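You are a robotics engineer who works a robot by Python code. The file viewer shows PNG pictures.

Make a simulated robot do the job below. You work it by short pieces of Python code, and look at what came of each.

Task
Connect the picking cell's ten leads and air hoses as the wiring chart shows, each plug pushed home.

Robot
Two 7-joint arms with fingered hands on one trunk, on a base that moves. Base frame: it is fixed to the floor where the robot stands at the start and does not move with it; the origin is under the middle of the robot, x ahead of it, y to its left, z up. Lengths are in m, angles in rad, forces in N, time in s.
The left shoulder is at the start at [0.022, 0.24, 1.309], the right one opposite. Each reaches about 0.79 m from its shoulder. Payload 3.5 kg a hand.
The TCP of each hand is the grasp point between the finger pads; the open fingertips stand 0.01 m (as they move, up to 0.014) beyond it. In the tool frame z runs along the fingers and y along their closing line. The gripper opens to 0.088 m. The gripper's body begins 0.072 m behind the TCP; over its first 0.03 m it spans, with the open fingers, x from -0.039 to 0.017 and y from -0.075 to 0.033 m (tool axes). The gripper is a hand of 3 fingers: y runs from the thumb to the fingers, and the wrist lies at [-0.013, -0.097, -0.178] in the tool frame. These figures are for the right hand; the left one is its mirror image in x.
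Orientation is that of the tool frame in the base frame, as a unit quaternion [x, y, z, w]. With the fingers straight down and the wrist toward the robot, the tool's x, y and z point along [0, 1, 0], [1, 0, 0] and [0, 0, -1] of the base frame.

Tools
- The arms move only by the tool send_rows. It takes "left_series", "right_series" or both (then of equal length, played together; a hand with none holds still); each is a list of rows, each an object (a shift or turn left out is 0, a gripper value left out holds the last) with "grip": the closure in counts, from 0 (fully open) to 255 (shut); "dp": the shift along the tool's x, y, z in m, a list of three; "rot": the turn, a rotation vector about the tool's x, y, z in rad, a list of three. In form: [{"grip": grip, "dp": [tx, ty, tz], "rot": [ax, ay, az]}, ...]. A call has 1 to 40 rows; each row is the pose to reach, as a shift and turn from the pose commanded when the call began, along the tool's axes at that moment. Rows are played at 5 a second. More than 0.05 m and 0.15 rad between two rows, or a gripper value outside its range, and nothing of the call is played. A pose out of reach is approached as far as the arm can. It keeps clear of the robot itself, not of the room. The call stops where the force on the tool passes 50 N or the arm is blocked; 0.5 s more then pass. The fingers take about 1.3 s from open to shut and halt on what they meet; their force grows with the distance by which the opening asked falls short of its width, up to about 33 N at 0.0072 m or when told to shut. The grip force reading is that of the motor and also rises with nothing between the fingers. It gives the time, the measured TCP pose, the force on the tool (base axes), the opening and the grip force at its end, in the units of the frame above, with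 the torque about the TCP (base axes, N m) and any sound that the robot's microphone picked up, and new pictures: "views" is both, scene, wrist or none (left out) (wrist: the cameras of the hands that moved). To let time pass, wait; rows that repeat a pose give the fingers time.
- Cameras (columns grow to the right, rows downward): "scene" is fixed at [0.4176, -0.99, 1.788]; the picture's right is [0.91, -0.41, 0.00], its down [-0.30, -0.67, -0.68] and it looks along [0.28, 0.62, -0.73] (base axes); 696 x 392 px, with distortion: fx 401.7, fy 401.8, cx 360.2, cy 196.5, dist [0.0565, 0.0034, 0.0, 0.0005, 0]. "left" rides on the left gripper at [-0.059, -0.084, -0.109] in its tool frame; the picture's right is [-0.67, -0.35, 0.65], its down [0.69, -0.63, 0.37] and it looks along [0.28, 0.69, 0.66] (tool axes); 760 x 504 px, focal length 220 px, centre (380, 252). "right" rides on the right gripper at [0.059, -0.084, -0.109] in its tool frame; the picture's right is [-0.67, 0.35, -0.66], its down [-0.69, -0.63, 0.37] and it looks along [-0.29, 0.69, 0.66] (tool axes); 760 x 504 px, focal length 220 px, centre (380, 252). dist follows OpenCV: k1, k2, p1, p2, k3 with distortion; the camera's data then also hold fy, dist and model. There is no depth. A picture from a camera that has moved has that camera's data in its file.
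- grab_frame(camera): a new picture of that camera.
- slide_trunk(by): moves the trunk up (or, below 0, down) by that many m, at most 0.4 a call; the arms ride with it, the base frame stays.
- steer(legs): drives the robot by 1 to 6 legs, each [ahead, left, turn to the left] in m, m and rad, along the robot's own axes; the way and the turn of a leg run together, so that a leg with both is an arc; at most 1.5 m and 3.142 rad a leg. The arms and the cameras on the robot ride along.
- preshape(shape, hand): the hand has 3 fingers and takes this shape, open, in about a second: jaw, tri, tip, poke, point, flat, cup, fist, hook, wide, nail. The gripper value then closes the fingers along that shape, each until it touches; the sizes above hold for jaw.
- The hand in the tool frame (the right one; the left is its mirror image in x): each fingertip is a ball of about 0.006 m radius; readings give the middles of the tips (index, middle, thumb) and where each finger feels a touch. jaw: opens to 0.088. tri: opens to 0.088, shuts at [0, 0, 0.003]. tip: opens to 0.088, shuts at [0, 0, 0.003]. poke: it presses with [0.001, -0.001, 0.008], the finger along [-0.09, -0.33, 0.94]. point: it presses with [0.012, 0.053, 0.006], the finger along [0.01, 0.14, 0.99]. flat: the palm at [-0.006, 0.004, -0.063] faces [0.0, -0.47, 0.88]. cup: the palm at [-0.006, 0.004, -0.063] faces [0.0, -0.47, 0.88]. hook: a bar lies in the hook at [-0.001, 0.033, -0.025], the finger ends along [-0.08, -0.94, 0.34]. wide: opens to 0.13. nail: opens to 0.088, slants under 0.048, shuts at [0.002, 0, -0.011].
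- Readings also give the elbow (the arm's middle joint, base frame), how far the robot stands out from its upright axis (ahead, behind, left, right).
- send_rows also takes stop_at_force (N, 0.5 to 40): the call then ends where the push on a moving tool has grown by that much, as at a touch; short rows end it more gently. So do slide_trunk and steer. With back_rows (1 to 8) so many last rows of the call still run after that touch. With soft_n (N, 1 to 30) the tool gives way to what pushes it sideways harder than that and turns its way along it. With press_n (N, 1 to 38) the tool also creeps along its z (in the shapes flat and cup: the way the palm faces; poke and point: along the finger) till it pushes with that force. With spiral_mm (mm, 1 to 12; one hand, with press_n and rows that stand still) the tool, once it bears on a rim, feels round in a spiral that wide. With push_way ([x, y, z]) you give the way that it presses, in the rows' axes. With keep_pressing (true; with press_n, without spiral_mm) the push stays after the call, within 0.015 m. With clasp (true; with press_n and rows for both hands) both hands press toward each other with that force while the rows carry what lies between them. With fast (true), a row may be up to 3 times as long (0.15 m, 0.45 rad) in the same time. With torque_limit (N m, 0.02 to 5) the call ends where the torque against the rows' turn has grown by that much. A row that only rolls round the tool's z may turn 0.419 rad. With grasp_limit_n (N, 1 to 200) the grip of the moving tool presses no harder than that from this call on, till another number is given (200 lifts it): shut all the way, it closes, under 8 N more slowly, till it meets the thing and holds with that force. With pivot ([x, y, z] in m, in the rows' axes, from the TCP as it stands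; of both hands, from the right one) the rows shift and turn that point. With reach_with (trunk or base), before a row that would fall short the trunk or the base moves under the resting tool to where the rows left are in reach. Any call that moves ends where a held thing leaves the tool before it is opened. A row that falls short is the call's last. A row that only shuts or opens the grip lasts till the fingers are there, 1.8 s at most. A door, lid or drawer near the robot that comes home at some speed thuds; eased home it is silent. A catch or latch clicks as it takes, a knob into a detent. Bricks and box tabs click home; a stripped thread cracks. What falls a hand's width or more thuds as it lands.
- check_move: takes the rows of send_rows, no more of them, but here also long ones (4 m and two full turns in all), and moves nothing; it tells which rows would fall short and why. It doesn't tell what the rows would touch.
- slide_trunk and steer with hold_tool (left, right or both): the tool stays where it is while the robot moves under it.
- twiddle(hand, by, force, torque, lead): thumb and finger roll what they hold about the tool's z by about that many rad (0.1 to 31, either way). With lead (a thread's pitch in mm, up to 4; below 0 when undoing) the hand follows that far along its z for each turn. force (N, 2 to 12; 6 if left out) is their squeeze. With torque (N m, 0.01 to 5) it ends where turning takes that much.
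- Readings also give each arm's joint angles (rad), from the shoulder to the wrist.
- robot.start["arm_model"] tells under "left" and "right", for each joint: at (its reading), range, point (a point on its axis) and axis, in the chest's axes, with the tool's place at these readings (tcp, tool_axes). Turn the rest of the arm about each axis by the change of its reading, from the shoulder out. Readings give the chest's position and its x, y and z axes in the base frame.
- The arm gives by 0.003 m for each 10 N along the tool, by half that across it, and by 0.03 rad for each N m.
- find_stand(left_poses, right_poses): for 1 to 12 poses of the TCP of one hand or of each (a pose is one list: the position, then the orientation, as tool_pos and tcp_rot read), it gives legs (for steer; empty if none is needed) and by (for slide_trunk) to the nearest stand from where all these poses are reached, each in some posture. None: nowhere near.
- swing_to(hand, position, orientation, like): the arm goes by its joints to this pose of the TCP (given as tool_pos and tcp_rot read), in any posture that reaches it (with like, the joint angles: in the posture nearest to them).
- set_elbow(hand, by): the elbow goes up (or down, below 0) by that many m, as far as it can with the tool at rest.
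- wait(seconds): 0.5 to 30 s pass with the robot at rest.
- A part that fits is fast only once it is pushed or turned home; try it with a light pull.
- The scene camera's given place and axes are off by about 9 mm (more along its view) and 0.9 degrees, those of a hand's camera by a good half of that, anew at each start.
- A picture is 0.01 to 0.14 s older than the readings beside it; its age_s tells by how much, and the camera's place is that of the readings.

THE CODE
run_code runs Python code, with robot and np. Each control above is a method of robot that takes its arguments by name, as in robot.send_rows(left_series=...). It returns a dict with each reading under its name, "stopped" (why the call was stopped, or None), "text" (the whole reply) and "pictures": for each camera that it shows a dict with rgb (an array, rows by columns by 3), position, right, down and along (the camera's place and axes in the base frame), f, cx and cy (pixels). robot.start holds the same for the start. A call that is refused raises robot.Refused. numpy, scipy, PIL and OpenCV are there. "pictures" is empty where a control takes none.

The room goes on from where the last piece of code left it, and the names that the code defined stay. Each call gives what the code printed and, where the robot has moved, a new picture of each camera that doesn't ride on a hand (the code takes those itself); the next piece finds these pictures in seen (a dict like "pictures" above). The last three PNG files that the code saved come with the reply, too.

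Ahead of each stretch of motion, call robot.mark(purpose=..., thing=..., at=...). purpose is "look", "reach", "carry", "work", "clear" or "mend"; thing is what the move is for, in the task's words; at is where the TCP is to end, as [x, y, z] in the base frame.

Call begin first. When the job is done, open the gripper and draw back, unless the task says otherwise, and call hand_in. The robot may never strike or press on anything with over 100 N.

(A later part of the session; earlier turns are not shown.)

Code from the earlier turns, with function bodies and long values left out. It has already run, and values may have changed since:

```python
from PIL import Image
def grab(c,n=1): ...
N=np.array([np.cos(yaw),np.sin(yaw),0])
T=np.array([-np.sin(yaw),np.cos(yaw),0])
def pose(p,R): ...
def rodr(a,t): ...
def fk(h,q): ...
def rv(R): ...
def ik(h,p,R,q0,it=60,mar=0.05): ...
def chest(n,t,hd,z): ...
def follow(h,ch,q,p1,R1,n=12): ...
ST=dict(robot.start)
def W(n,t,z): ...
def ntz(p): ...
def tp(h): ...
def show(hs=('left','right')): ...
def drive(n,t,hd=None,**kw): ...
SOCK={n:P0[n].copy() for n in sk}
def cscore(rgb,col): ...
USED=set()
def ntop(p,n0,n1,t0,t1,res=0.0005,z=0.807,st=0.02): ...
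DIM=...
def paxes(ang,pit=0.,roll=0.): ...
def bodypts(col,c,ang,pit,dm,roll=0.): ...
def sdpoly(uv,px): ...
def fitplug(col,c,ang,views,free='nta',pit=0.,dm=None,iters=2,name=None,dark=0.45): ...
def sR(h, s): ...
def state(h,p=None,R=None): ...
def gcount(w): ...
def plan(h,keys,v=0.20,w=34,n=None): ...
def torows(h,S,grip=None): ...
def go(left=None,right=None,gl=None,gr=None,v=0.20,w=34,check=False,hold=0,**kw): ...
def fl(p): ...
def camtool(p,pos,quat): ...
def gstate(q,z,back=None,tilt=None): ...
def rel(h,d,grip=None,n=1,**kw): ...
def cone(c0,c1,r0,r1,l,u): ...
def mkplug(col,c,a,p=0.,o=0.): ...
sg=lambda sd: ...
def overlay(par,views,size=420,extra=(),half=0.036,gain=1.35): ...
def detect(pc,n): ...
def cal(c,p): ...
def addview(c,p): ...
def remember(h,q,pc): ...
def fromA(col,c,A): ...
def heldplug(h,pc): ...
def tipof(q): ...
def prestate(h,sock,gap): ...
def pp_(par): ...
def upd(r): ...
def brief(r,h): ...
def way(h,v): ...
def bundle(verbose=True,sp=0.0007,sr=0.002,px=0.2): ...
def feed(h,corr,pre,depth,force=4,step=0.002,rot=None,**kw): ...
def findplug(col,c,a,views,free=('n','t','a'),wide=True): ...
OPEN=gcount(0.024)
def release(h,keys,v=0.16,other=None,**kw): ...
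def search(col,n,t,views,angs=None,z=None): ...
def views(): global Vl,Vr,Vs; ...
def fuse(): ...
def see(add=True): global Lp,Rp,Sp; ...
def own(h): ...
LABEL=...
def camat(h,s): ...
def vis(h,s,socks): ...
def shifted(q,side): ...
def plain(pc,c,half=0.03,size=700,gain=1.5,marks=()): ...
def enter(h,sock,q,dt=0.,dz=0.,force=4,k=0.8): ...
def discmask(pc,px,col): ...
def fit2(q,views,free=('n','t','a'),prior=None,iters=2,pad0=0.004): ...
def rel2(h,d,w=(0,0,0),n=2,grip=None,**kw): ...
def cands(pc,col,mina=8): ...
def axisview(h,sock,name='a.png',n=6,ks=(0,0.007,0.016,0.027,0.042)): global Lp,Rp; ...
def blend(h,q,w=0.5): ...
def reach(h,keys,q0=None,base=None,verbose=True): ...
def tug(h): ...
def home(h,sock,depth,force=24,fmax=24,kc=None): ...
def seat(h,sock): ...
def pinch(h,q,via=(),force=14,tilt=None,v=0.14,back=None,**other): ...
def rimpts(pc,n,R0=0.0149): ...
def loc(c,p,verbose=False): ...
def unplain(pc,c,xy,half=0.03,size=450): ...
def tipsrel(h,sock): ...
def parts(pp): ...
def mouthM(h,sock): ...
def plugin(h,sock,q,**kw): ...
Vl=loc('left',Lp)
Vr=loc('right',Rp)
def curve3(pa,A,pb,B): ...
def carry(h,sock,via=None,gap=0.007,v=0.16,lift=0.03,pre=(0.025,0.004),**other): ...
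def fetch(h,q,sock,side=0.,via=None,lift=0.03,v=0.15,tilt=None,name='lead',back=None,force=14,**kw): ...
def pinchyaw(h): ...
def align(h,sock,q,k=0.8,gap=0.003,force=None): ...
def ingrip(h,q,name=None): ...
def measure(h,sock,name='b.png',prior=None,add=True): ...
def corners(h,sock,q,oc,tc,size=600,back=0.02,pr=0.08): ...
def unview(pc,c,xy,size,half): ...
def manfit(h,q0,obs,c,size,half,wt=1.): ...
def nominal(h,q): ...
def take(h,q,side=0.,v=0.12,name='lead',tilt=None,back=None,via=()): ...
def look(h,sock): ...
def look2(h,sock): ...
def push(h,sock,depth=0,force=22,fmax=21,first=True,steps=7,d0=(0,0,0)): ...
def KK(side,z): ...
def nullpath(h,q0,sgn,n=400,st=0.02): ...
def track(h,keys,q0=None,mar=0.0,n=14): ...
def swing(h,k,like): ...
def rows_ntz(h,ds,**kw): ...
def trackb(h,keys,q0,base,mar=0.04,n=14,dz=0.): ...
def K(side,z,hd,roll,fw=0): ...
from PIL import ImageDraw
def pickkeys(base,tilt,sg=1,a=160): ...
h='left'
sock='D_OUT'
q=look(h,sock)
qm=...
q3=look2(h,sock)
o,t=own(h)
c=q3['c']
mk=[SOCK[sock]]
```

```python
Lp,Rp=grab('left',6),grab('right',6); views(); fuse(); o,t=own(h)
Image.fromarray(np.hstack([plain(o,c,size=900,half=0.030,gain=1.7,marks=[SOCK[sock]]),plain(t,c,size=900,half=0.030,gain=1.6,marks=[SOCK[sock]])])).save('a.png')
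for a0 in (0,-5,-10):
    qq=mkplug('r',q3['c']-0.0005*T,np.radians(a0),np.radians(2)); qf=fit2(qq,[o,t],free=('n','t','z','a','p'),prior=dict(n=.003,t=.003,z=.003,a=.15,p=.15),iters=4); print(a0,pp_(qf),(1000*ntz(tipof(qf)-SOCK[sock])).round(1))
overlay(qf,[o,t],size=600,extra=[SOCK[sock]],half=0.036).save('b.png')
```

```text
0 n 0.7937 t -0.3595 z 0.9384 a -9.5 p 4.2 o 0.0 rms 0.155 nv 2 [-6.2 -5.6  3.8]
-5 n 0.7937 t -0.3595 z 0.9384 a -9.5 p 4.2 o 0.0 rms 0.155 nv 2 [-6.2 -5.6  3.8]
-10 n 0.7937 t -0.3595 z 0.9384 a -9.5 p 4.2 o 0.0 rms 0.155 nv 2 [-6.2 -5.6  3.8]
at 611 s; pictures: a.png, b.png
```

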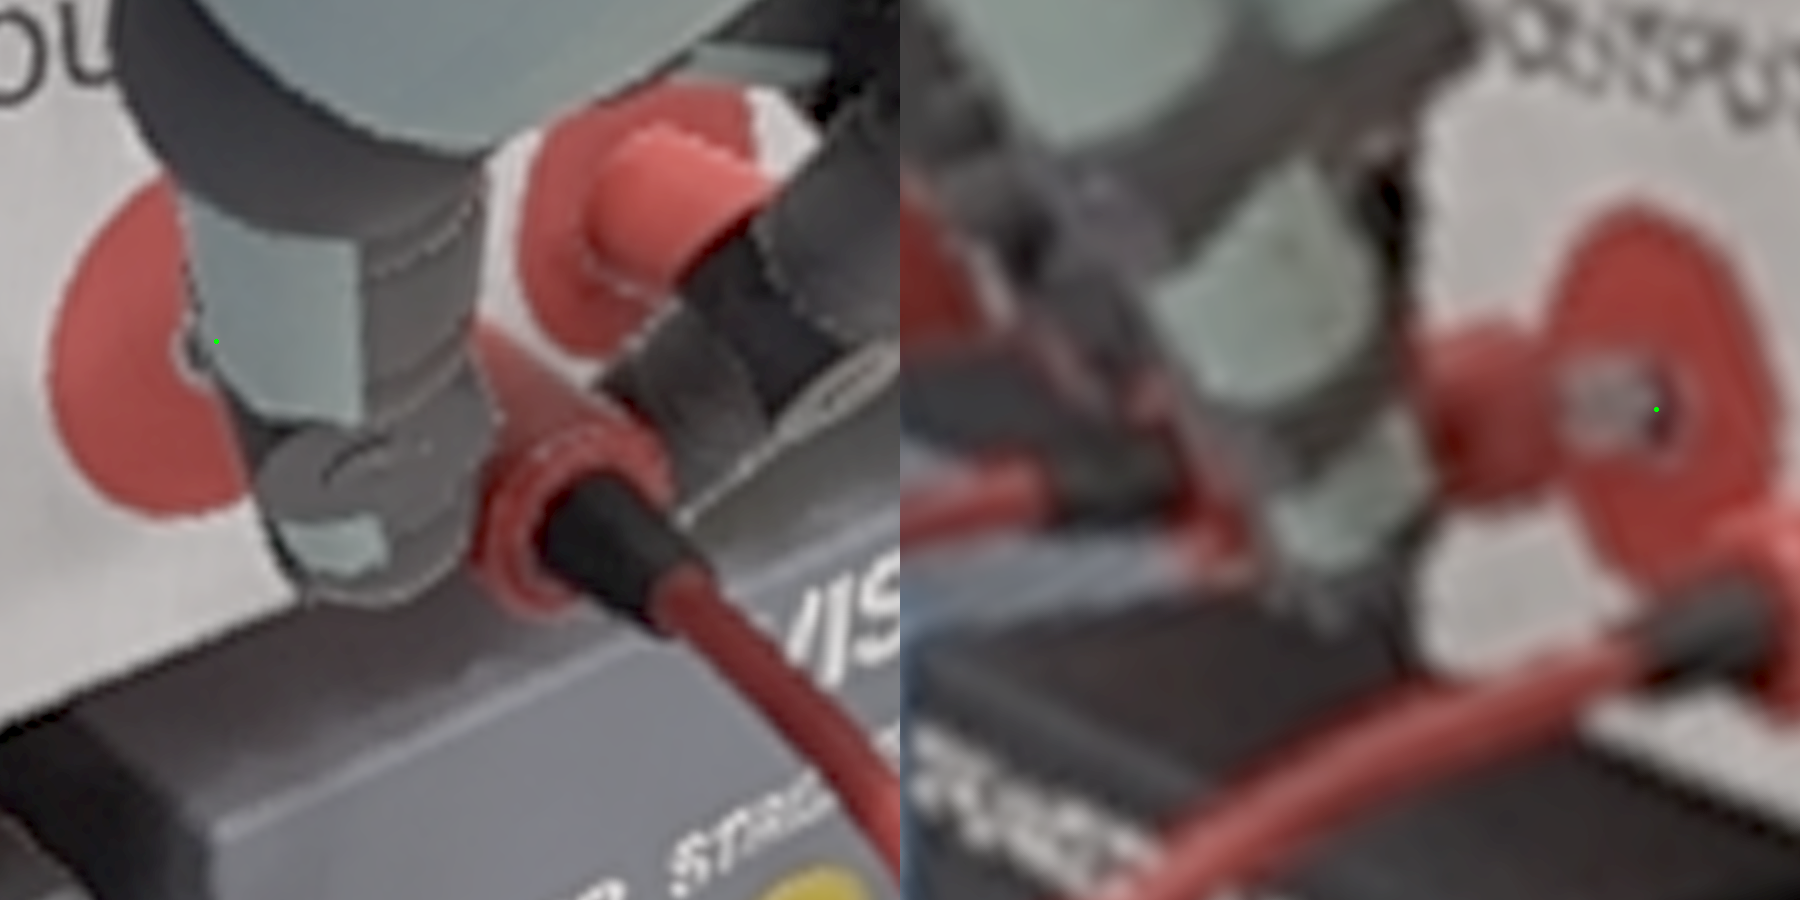

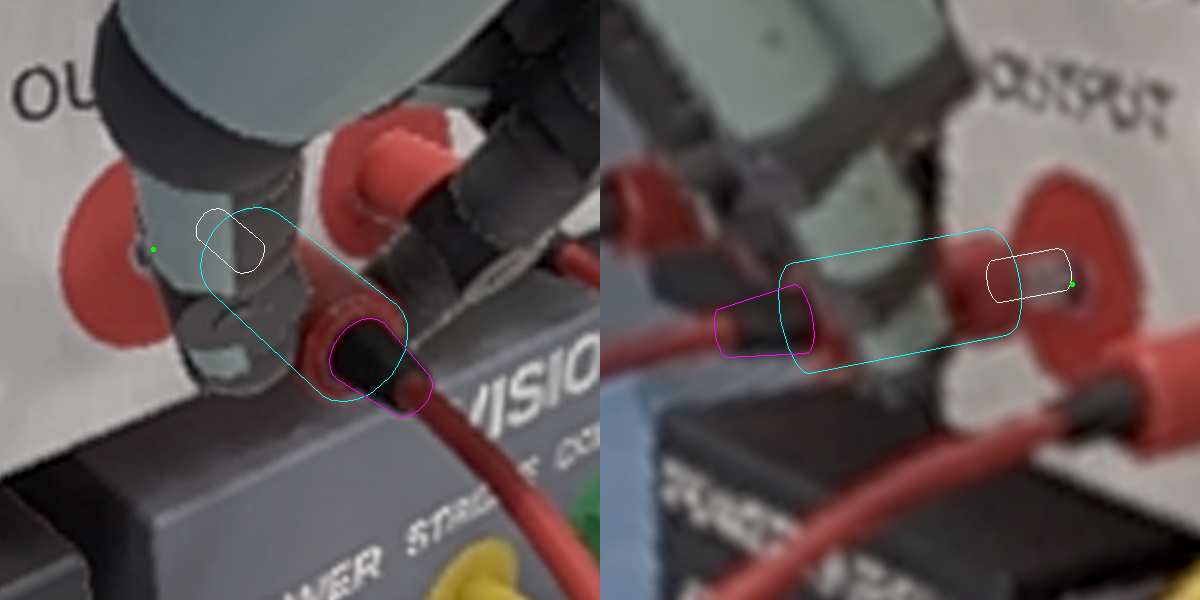

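```python
for wt in (1.,0.2):
    qm=manfit(h,qf,[(o,-0.0228,(678,598)),(o,-0.013,(570,515)),(t,0.022,(745,402)),(t,0.013,(640,412)),(t,-0.0228,(150,492))],c,900,0.030,wt=wt)
    print(pp_(qm),(1000*ntz(tipof(qm)-SOCK[sock])).round(1))
overlay(qm,[o,t],size=600,extra=[SOCK[sock]],half=0.036).save('b.png'); print(state(h).round(4),tipsrel(h,sock))
```

```text
[ 0.5  0.3  0.4 -0.2 -0.  -0.2  0.1  0.   0.3 -0.5  0.1 -0.3 -0.  -0.
 -0.2  0.4]
n 0.7956 t -0.3591 z 0.9377 a -6.7 p 1.9 o 0.0 rms 0.287 nv  [-4.1 -4.1  2.2]
[ 0.5  0.2  0.4 -0.2 -0.2 -0.2  0.2 -0.   0.3 -0.4  0.1 -0.3 -0.  -0.
 -0.2  0.1]
n 0.7955 t -0.3593 z 0.9377 a -7.1 p 2.0 o 0.0 rms 0.256 nv  [-4.3 -4.5  2.3]
[ 0.7876 -0.3572  0.9422 -6.0903 -0.1563 27.8644] [[-34.2 -11.1   2. ]
 [-30.3  10.3   4. ]]
at 611 s; pictures: b.png
```

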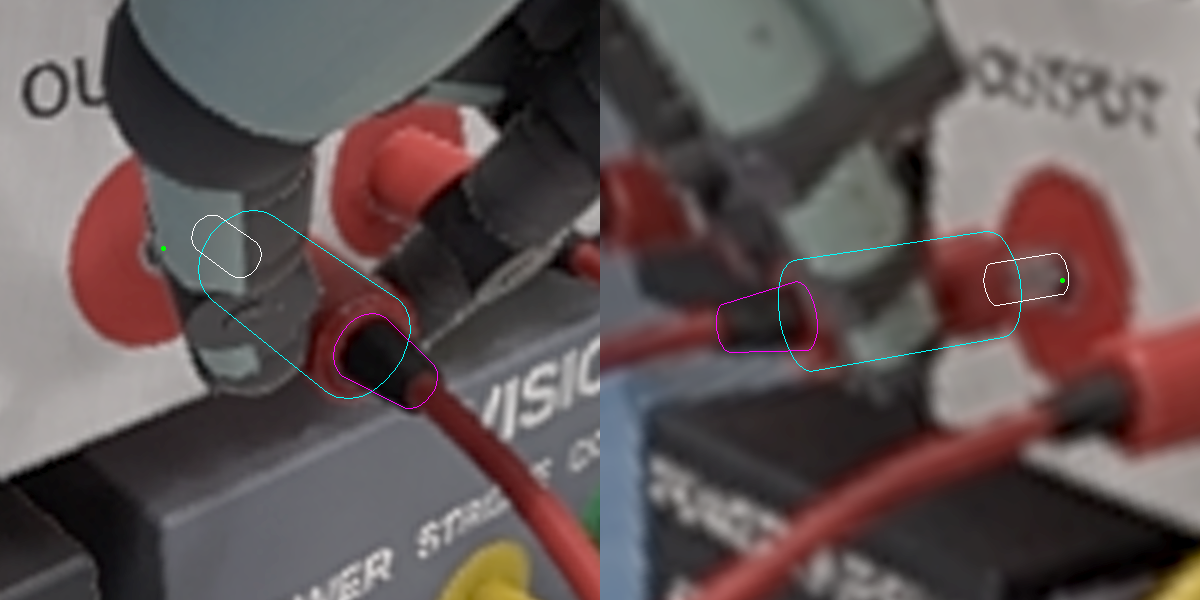

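```python
a_,p_=np.radians(-7.8),np.radians(2.3); d_=paxes(a_,p_)[0]; tip=SOCK[sock]+W(-0.0046,-0.0048,0.0023)
qm=mkplug('r',tip-0.022*d_,a_,p_)
r=align(h,sock,qm,k=1.0,gap=0.002); q3=look2(h,sock); print(state(h).round(4))
Lp,Rp=grab('left',5),grab('right',5); views(); fuse(); o,t=own(h); c=q3['c']
Image.fromarray(np.hstack([plain(o,c,size=900,half=0.030,gain=1.7,marks=[SOCK[sock]]),plain(t,c,size=900,half=0.030,gain=1.6,marks=[SOCK[sock]])])).save('a.png')
qf=fit2(q3,[o,t],free=('n','t','z','a','p'),prior=dict(n=.003,t=.003,z=.003,a=.15,p=.15),iters=4); print(pp_(qf),(1000*ntz(tipof(qf)-SOCK[sock])).round(1))
```

```text
F [0.3 0.2 1.3] M [0.03 0.02 0.03] gf 6.7 [[-0.001, 0.0113, 0.004], [0.0013, -0.0104, 0.0029]]  HEARD None
pred n 0.7973 t -0.3576 z 0.9361 a -0.4 p 0.2 o 0.1 rms 0.000 nv  [-2.3 -0.2 -0. ] [[-30.5 -10.2   1. ]
 [-29.4  11.5   2.9]]
[ 0.7899 -0.3565  0.9412  1.3452 -0.0732 25.6739]
n 0.7956 t -0.3581 z 0.9367 a -3.1 p 0.6 o 0.1 rms 0.149 nv 2 [-3.9 -1.7  0.7]
at 612 s; pictures: scene, b.png, a.png
```

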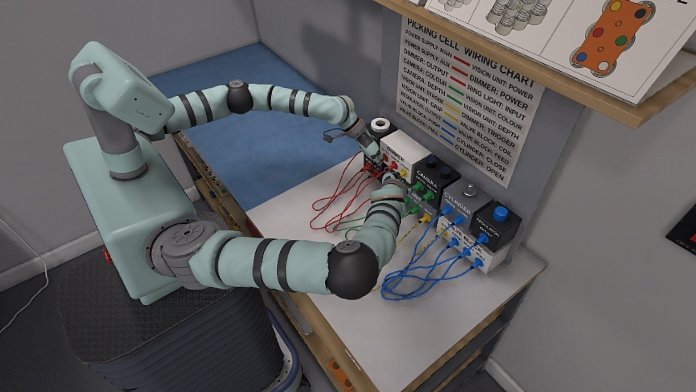

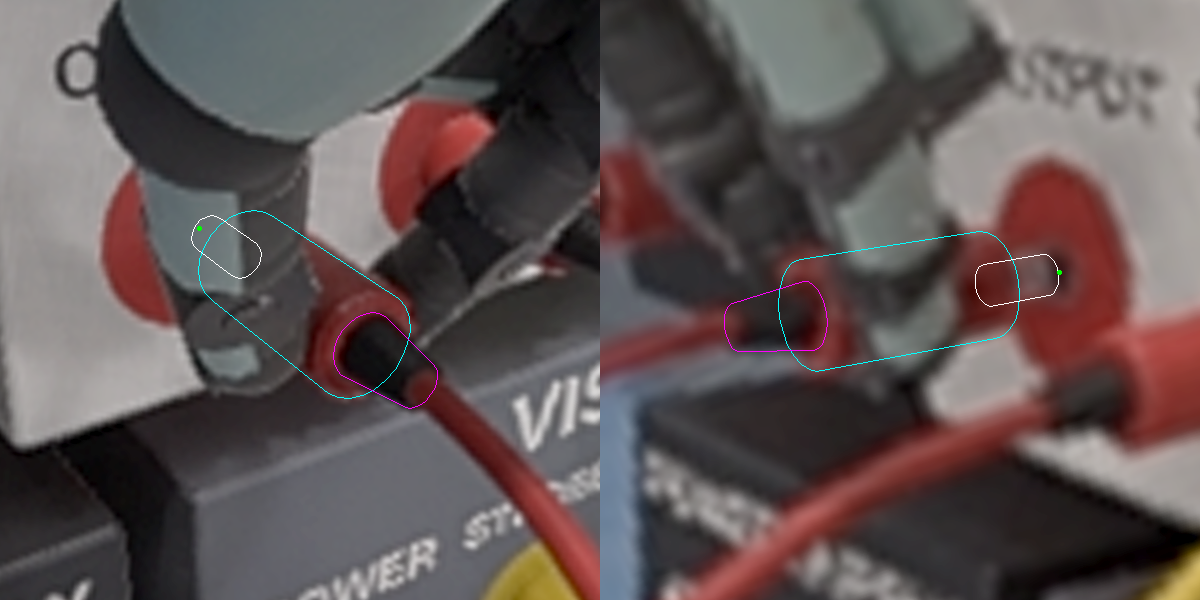

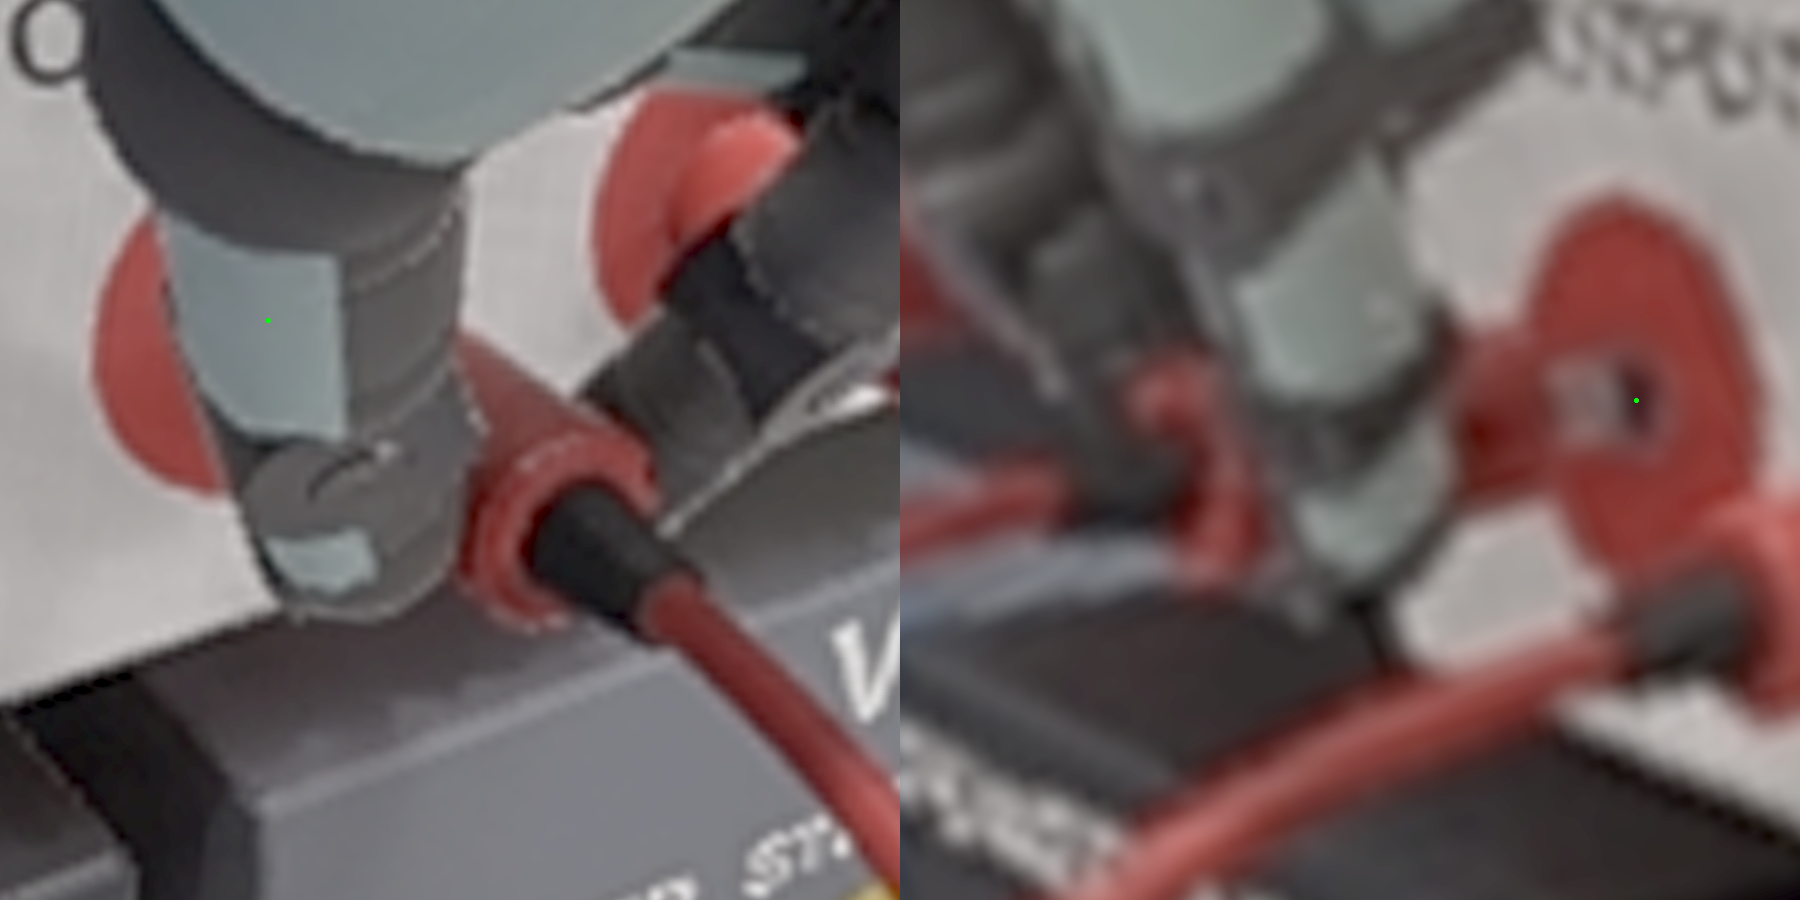

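```python
robot.mark(purpose='work',thing='plug into '+LABEL[sock],at=fl(SOCK[sock]-0.018*N))
r=feed(h,(0.0007,-0.0004),0.0008,0.0075,force=3,step=0.0015); print(ntz(ST[h+'_ft_force']).round(1),(r['stopped'] or '')[:30],r.get('heard'),ST['left_fingertips'][::2]); q3=look2(h,sock); print(state(h).round(4))
o,t=own(h); c=q3['c']; mk=[SOCK[sock]-k*N for k in (0,0.006,0.032,0.042)]
Image.fromarray(np.hstack([plain(o,c,size=700,half=0.036,gain=1.5,marks=mk),plain(t,c,size=700,half=0.036,gain=1.6,marks=mk)])).save('a.png')
```

```text
[-2.1  0.2  0. ] stopped in row 7 (left hand):  None [[0.0007, 0.011, 0.0042], [0.002, -0.0094, 0.0026]]
pred n 0.8023 t -0.3568 z 0.9355 a -0.4 p 0.1 o 0.0 rms 0.000 nv  [ 2.8  0.6 -0.7] [[-24.   -9.1   0.8]
 [-24.   11.3   2.8]]
[ 0.7948 -0.3557  0.9405  1.3319 -0.078  25.665 ]
at 614 s; pictures: scene, b.png, a.png
```

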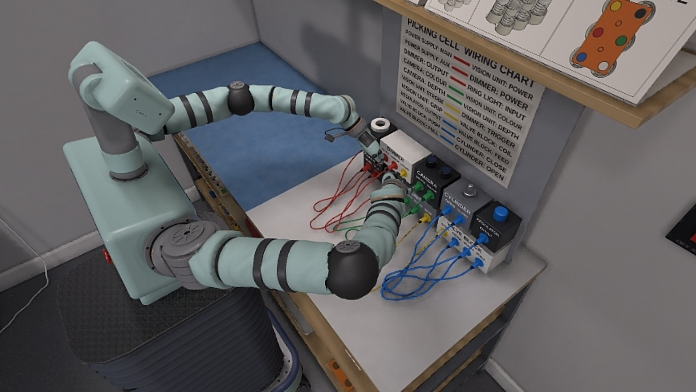

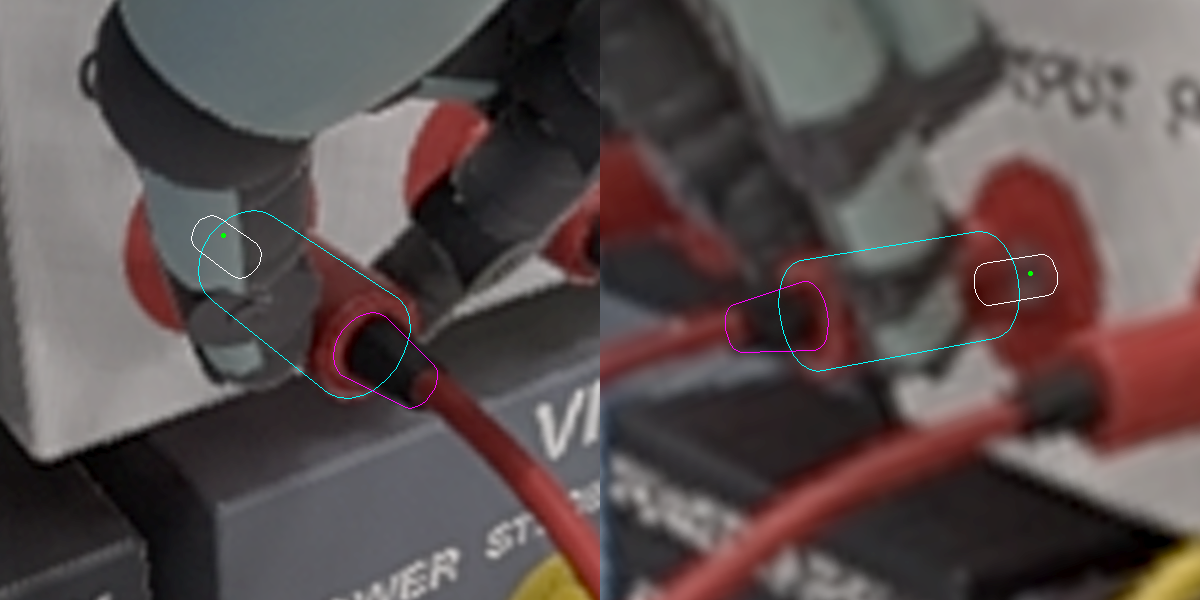

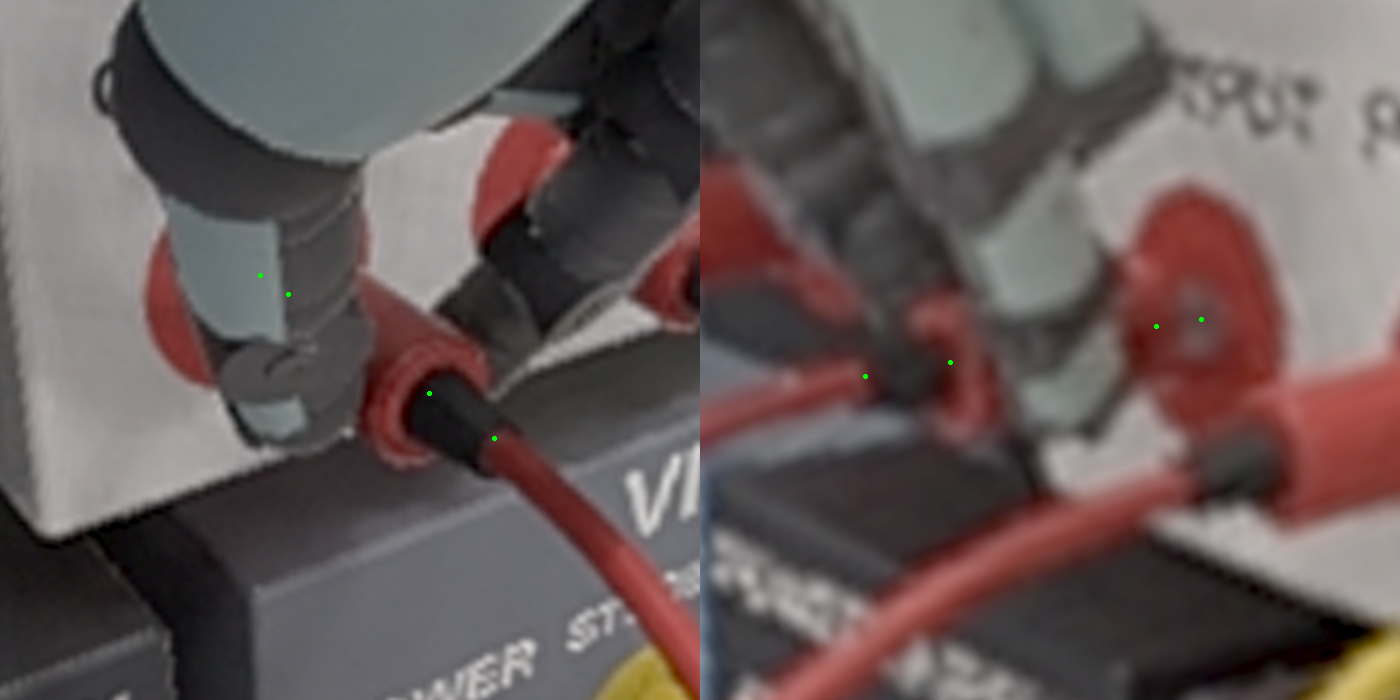

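```python
qs,heard=push(h,sock,first=True,d0=(0,-0.0005,0.0002)); print(heard); show()
```

```text
step 0 F [-7.9  1.8  0.9] M [-0.01  0.   -0.04] gf 22.5 tips [-0.0023, 0.0096, 0.0041] [0.0014, -0.0093, 0.0016] gap 24.7 None None
 step 1 F [-9.5 -0.1 -1.1] M [ 0.04 -0.07  0.04] gf 22.2 tips [-0.0023, 0.0117, 0.0044] [-0.0004, -0.0081, 0.0019] gap 19.0 None None
 step 2 F [-13.3   0.3   0.1] M [ 0.01 -0.03  0.06] gf 22.6 tips [-0.0023, 0.0117, 0.0044] [-0.0009, -0.0077, 0.0018] gap 17.3 None snap
seat [-13.5   1.5   0.1] 0.162
snap
left ntz [ 0.8047 -0.3543  0.9416] F [-13.3   0.3   0.1] w 0.0045 gf 22.6 elb [ 0.51 -0.08  1.12] q [ 1.56  0.34 -1.18  0.77  2.03 -0.96 -0.98]
right ntz [ 0.7482 -0.5309  1.0036] F [ 0.4  0.3 -0.7] w 0.0256 gf 0.1 elb [ 0.38 -0.77  1.23] q [ 1.73  1.38 -1.84  1.83 -0.14 -0.06  0.72]
base [ 0.134 -0.298] 12.7 chest z 1.1491 t 616.5 stopped None
at 617 s; pictures: scene, c.png
```

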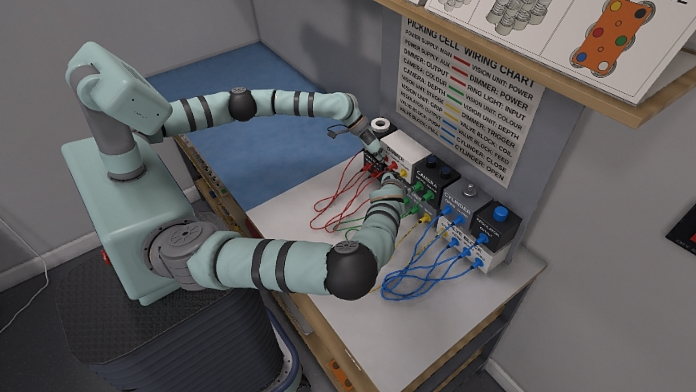

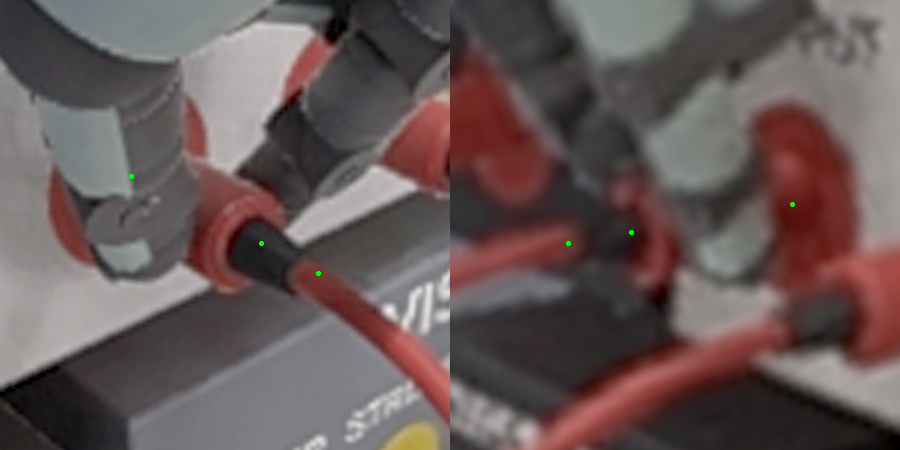

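```python
tug(h); qs=seat(h,sock); USED.add(sock); print(len(USED),set(SOCK)-USED)
print({k:ntz(v).round(3).tolist() for k,v in SOCK.items()})
kl=[[0.755,-0.335,0.995,0,0,34],[0.68,-0.25,1.03,0,0,42]]; kr=[[0.72,-0.60,1.015,-3,0,54],[0.68,-0.72,1.03,-8,0,45]]
print(track('left',kl,mar=0.04)); print(track('right',kr,mar=0.04))
for s_ in vis('left',np.array(kl[-1]),list(SOCK)): print('L',s_)
for s_ in vis('right',np.array(kr[-1]),list(SOCK)): print('R',s_)
```

```text
pull [ 2.  -0.7  1.1] None
seat [-13.7   2.9  -0.7] 0.19
20 set()
{'RL_IN': [0.822, -0.282, 0.936], 'D_OUT': [0.822, -0.358, 0.936], 'D_POW': [0.821, -0.401, 0.936], 'D_TRG': [0.821, -0.445, 0.936], 'C_DEP': [0.821, -0.514, 0.936], 'C_COL': [0.821, -0.558, 0.936], 'CY_OPEN': [0.821, -0.629, 0.936], 'CY_CLOSE': [0.821, -0.673, 0.936], 'P_MAIN': [0.822, -0.272, 0.837], 'P_AUX': [0.822, -0.316, 0.837], 'V_POW': [0.821, -0.384, 0.837], 'V_STR': [0.821, -0.428, 0.837], 'V_COL': [0.821, -0.473, 0.837], 'V_DEP': [0.821, -0.516, 0.837], 'V_GRIP': [0.821, -0.56, 0.837], 'VB_COIL': [0.821, -0.631, 0.837], 'VB_FEED': [0.821, -0.675, 0.837], 'VB_PUSH': [0.821, -0.719, 0.837], 'VB_PULL': [0.82, -0.763, 0.837], 'REG': [0.82, -0.753, 0.936]}
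(np.float64(0.0002917607112024366), np.float64(0.056438928252953935), array([ 1.59573548,  1.06181829, -1.31629658,  1.98581904,  1.30631176,
       -0.77593871, -0.0703549 ]), array([0.45659248, 0.10965715, 1.19354294]))
(np.float64(0.0002883962865693737), np.float64(0.03560524486362826), array([ 1.98865392,  1.77652443, -2.13402689,  1.69144336, -0.47087568,
        0.61225005,  0.75250775]), array([ 0.27766585, -0.81410311,  1.25326453]))
L RL_IN: px(436,328) margin 24 dist 0.30 ang 34
L D_OUT: px(410,284) margin 14 dist 0.33 ang 42
L D_POW: px(398,264) margin 17 dist 0.36 ang 47
L D_TRG: px(388,248) margin 21 dist 0.39 ang 51
L C_DEP: px(375,226) margin 27 dist 0.44 ang 56
L C_COL: px(368,215) margin 31 dist 0.47 ang 59
L CY_OPEN: px(358,200) margin 41 dist 0.53 ang 62
L CY_CLOSE: px(354,191) margin 46 dist 0.57 ang 64
L P_MAIN: px(504,313) margin 91 dist 0.35 ang 45
L P_AUX: px(482,289) margin 76 dist 0.37 ang 47
L V_POW: px(455,259) margin 66 dist 0.40 ang 52
L V_STR: px(441,243) margin 62 dist 0.42 ang 54
L V_COL: px(429,230) margin 63 dist 0.45 ang 57
L V_DEP: px(419,218) margin 64 dist 0.48 ang 59
L V_GRIP: px(409,208) margin 64 dist 0.51 ang 61
L VB_COIL: px(397,194) margin 65 dist 0.57 ang 64
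L VB_FEED: px(390,187) margin 67 dist 0.60 ang 66
L VB_PUSH: px(384,180) margin 70 dist 0.64 ang 67
L VB_PULL: px(379,174) margin 72 dist 0.68 ang 69
L REG: px(346,179) margin 53 dist 0.64 ang 67
R RL_IN: px(405,157) margin 56 dist 0.58 ang 64
R D_OUT: px(396,173) margin 47 dist 0.52 ang 60
R D_POW: px(390,184) margin 40 dist 0.48 ang 58
R D_TRG: px(383,196) margin 33 dist 0.45 ang 55
R C_DEP: px(370,218) margin 26 dist 0.40 ang 50
R C_COL: px(360,234) margin 23 dist 0.37 ang 46
R CY_OPEN: px(342,267) margin 17 dist 0.33 ang 39
R CY_CLOSE: px(327,292) margin 18 dist 0.31 ang 34
R P_MAIN: px(369,151) margin 79 dist 0.62 ang 66
R P_AUX: px(362,159) margin 75 dist 0.58 ang 64
R V_POW: px(350,173) margin 70 dist 0.53 ang 61
R V_STR: px(341,184) margin 70 dist 0.50 ang 59
R V_COL: px(332,196) margin 70 dist 0.47 ang 57
R V_DEP: px(321,209) margin 69 dist 0.44 ang 54
R V_GRIP: px(308,224) margin 69 dist 0.41 ang 52
R VB_COIL: px(285,253) margin 74 dist 0.38 ang 48
R VB_FEED: px(266,275) margin 81 dist 0.36 ang 45
R VB_PUSH: px(245,301) margin 99 dist 0.35 ang 43
R VB_PULL: px(220,332) margin 123 dist 0.34 ang 42
R REG: px(293,351) margin 57 dist 0.29 ang 28
at 618 s; pictures: scene, c.png
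```

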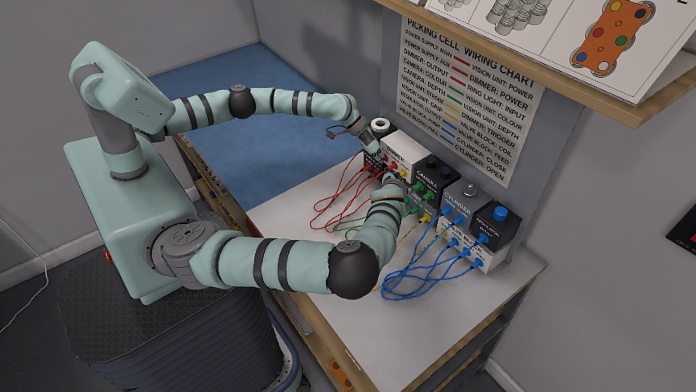

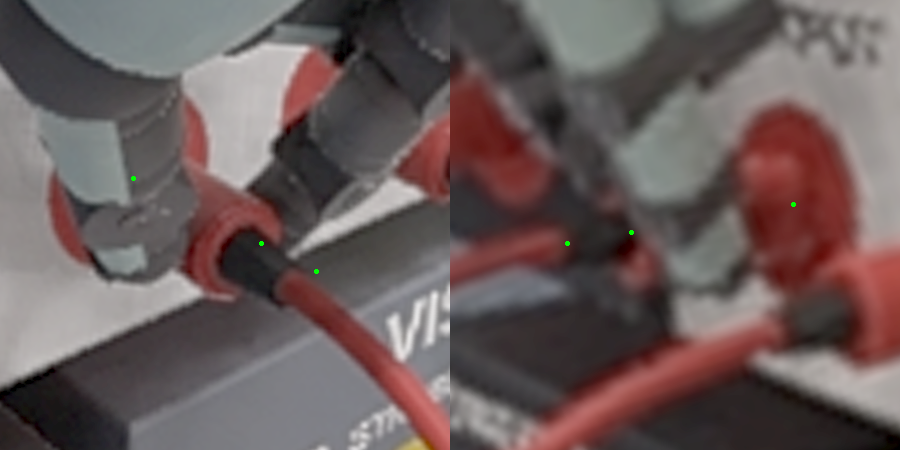

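```python
for kr in ([[0.74,-0.62,1.005,-5,0,55],[0.725,-0.73,1.005,-12,0,48]],[[0.74,-0.62,1.005,-5,0,55],[0.72,-0.72,1.0,-15,0,52]],[[0.74,-0.62,1.005,-3,0,55],[0.73,-0.74,1.0,-5,0,55]]):
    print(track('right',kr,mar=0.04)[2:],[x for x in vis('right',np.array(kr[-1]),['REG','CY_CLOSE','CY_OPEN','C_COL'])])
```

```text
(array([ 1.71011661,  1.65110739, -1.91352997,  1.56011712, -0.30346508,
        0.4958475 ,  0.65449963]), array([ 0.31533994, -0.80782391,  1.23592421])) ['REG: px(303,327) margin 39 dist 0.24 ang 26', 'CY_CLOSE: px(339,263) margin 22 dist 0.26 ang 35', 'CY_OPEN: px(354,236) margin 27 dist 0.29 ang 41', 'C_COL: px(374,201) margin 34 dist 0.33 ang 49']
(array([ 1.64255768,  1.68763299, -1.85363189,  1.68493413, -0.21965479,
        0.29307108,  0.64223866]), array([ 0.30464704, -0.81271889,  1.23194076])) ['REG: px(300,331) margin 43 dist 0.24 ang 22', 'CY_CLOSE: px(337,265) margin 23 dist 0.26 ang 30', 'CY_OPEN: px(353,236) margin 27 dist 0.28 ang 36', 'C_COL: px(374,199) margin 36 dist 0.32 ang 45']
(array([ 1.4245511 ,  1.64313102, -1.63649282,  1.47322764, -0.17107322,
        0.62989367,  0.27766076]), array([ 0.31397188, -0.81405691,  1.21193539])) ['REG: px(295,318) margin 47 dist 0.23 ang 26', 'CY_CLOSE: px(336,258) margin 27 dist 0.26 ang 38', 'CY_OPEN: px(352,234) margin 29 dist 0.29 ang 44', 'C_COL: px(373,204) margin 32 dist 0.34 ang 52']
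at 618 s; pictures: none, as the robot has not moved
```

```python
kr=[[0.74,-0.62,1.008,-3,0,55],[0.725,-0.735,1.005,-5,0,55]]; kl=[[0.755,-0.335,0.995,0,0,34],[0.70,-0.24,1.02,0,0,42]]
robot.mark(purpose='clear',thing='dimmer OUTPUT plug',at=fl(W(*kl[-1][:3])))
r=release('left',kl,other=dict(right=kr),v=0.13,gl=[OPEN]*4+[140,90,40,0],gr=[150,110,70,30,0],hold=1); print(r['stopped'],r.get('heard')); show()
Lp,Rp,Sp=grab('left',5),grab('right',5),grab('scene',4); views(); fuse()
def up(p,box,s): 
    im=Image.fromarray(np.clip(p['rgb'],0,255).astype(np.uint8)).crop(box); return im.resize((im.width*s,im.height*s),Image.LANCZOS)
up(Sp,(295,105,545,315),5).save('a.png'); up(Lp,(300,60,660,400),3).rotate(-90,expand=True).save('b.png'); up(Rp,(100,60,460,400),3).rotate(90,expand=True).save('c.png')
```

```text
None None
left ntz [ 0.6992 -0.2397  1.0204] F [-0.5  0.7 -0.4] w 0.0825 gf 0.0 elb [0.45 0.11 1.19] q [ 1.58  1.06 -1.34  1.92  1.34 -0.71 -0.18]
right ntz [ 0.7248 -0.7338  1.0052] F [-0.5  0.5  0.2] w 0.0787 gf 0.0 elb [ 0.3  -0.81  1.22] q [ 1.44  1.66 -1.64  1.52 -0.19  0.61  0.31]
base [ 0.134 -0.298] 12.7 chest z 1.1483 t 621.8 stopped None
at 623 s; pictures: scene, a.png, b.png, c.png
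```

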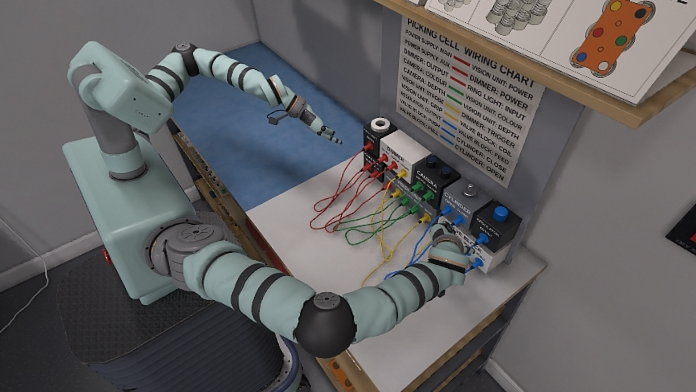

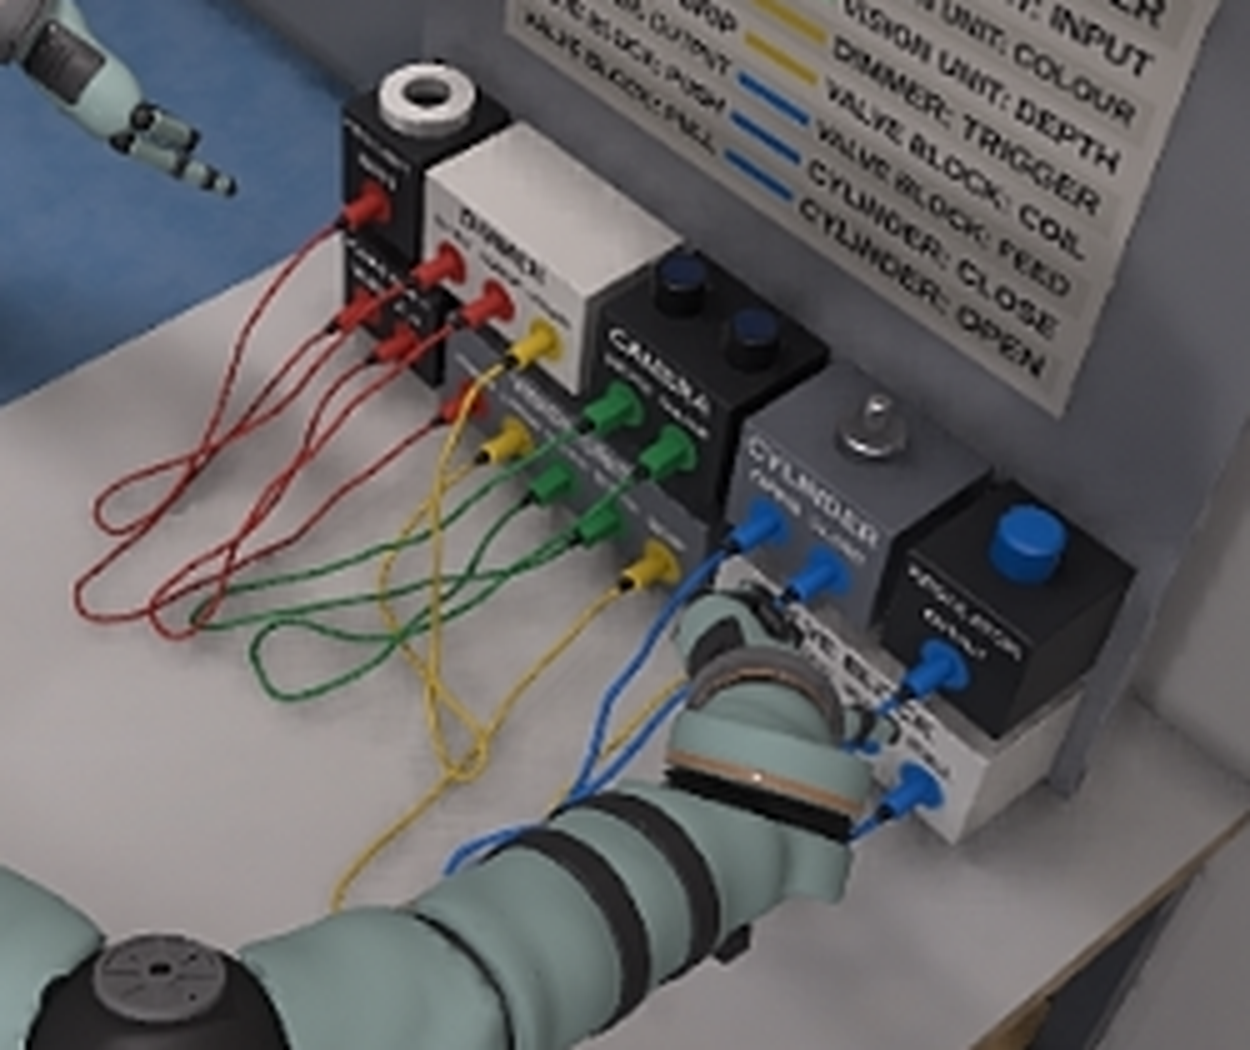

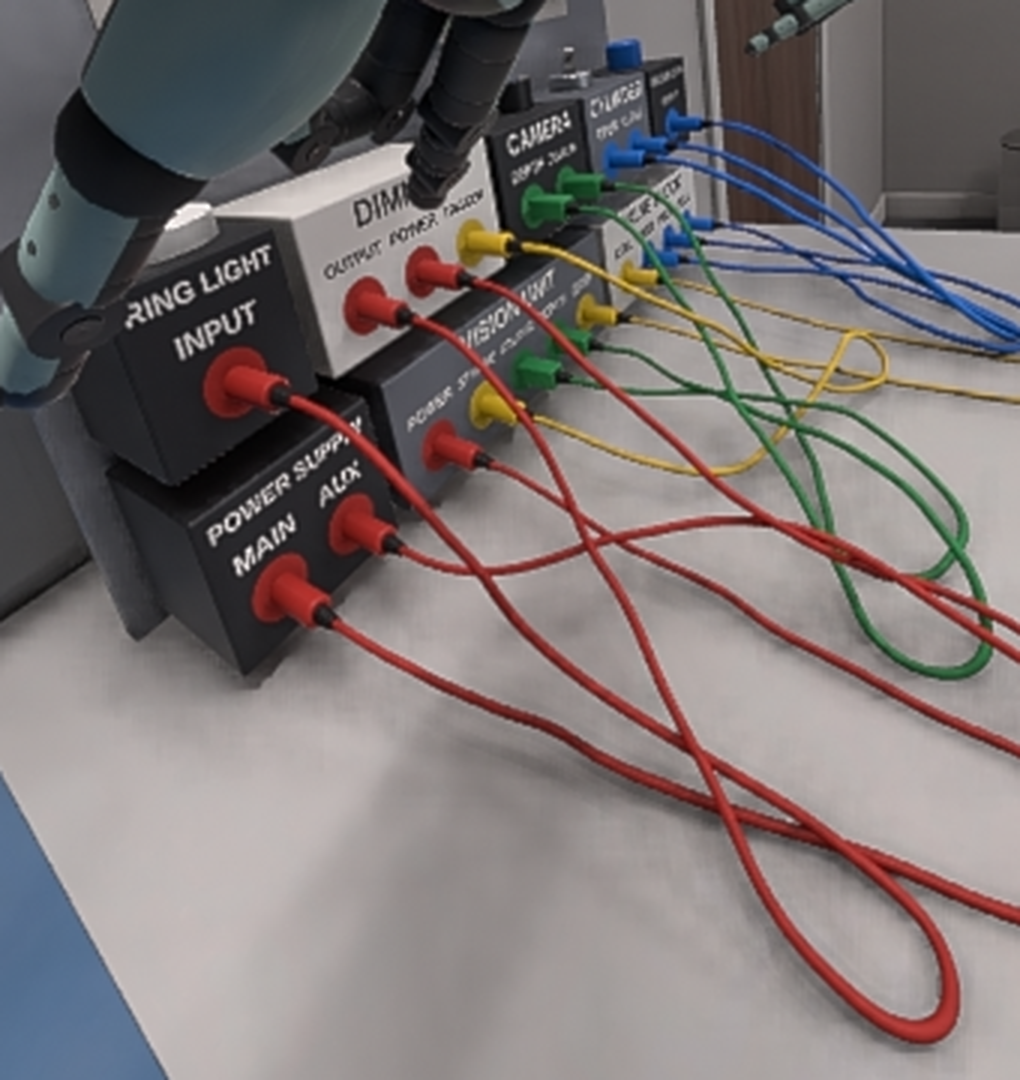

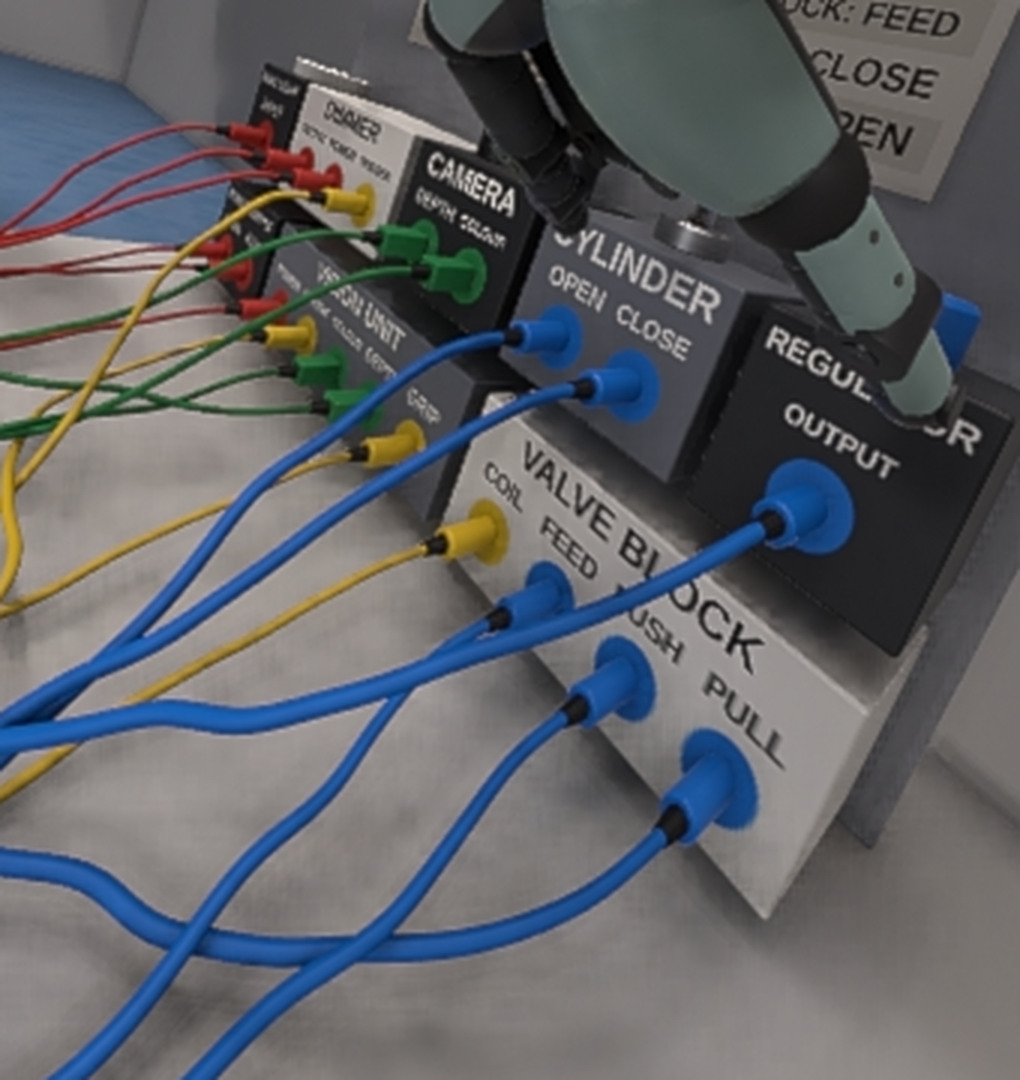

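```python
COL={}
for n_ in SOCK:
    COL[n_]='r' if n_ in('RL_IN','D_OUT','D_POW','P_MAIN','P_AUX','V_POW') else 'y' if n_ in('D_TRG','V_STR','V_GRIP','VB_COIL') else 'g' if n_ in('C_DEP','C_COL','V_COL','V_DEP') else 'b'
print({k:(v['L'],v['pin']) for k,v in DIM.items()})
tiles=[]
for n_ in SOCK:
    D=DIM[COL[n_]]; t_=ntz(SOCK[n_])[1]; V=Vl if t_>-0.50 else Vr
    q_=fit2(mkplug(COL[n_],SOCK[n_]-(D['L']/2+0.002)*N,0.),[Vl,Vr] if -0.62<t_<-0.37 else [V],free=('n','t','z'),prior=dict(n=.008,t=.0005,z=.0005),iters=3)
    e=1000*ntz(q_['c']-SOCK[n_]); print(f"{n_:9s} gap {-e[0]-D['L']*500:5.1f} mm  t {e[1]:4.1f} z {e[2]:4.1f} rms {q_['rms']:.2f}")
    im=Image.fromarray(plain(V,SOCK[n_]-0.016*N,half=0.028,size=300,gain=1.7,marks=[SOCK[n_],SOCK[n_]-(D['L']+0.0005)*N,SOCK[n_]-(D['L']+0.0103)*N])); ImageDraw.Draw(im).text((4,4),n_,fill=(255,255,0)); tiles.append(np.array(im))
Image.fromarray(np.vstack([np.hstack(tiles[i:i+5]) for i in range(0,20,5)])).save('a.png')
```

```text
{'r': (0.026, 0.009), 'y': (0.026, 0.012), 'b': (0.026, 0.014), 'g': (0.026, 0.012)}
RL_IN     gap   3.8 mm  t -0.1 z  0.8 rms 0.25
D_OUT     gap  -1.0 mm  t  0.4 z -1.4 rms 0.26
D_POW     gap   1.0 mm  t  0.2 z -1.0 rms 0.25
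D_TRG     gap   1.6 mm  t -0.5 z  0.8 rms 0.20
C_DEP     gap   0.9 mm  t  0.4 z  0.2 rms 0.16
C_COL     gap   1.5 mm  t -1.8 z  0.4 rms 0.19
CY_OPEN   gap  -0.2 mm  t -0.2 z -0.1 rms 0.19
CY_CLOSE  gap   1.2 mm  t  0.1 z  0.0 rms 0.25
P_MAIN    gap   2.7 mm  t  0.1 z  0.1 rms 0.16
P_AUX     gap   0.4 mm  t  0.2 z -0.0 rms 0.16
V_POW     gap   2.9 mm  t  0.5 z  0.5 rms 0.14
V_STR     gap   3.0 mm  t -0.4 z  1.3 rms 0.19
V_COL     gap   0.8 mm  t -0.5 z  0.5 rms 0.12
V_DEP     gap   1.9 mm  t -0.4 z  2.3 rms 0.24
V_GRIP    gap   1.3 mm  t -0.1 z  0.6 rms 0.12
VB_COIL   gap   0.7 mm  t  0.1 z  0.1 rms 0.11
VB_FEED   gap   0.7 mm  t -0.7 z -0.1 rms 0.31
VB_PUSH   gap   0.7 mm  t -0.1 z -0.1 rms 0.12
VB_PULL   gap   0.4 mm  t  0.3 z  0.1 rms 0.12
REG       gap   1.9 mm  t -0.2 z  0.1 rms 0.20
at 623 s; pictures: a.png
```

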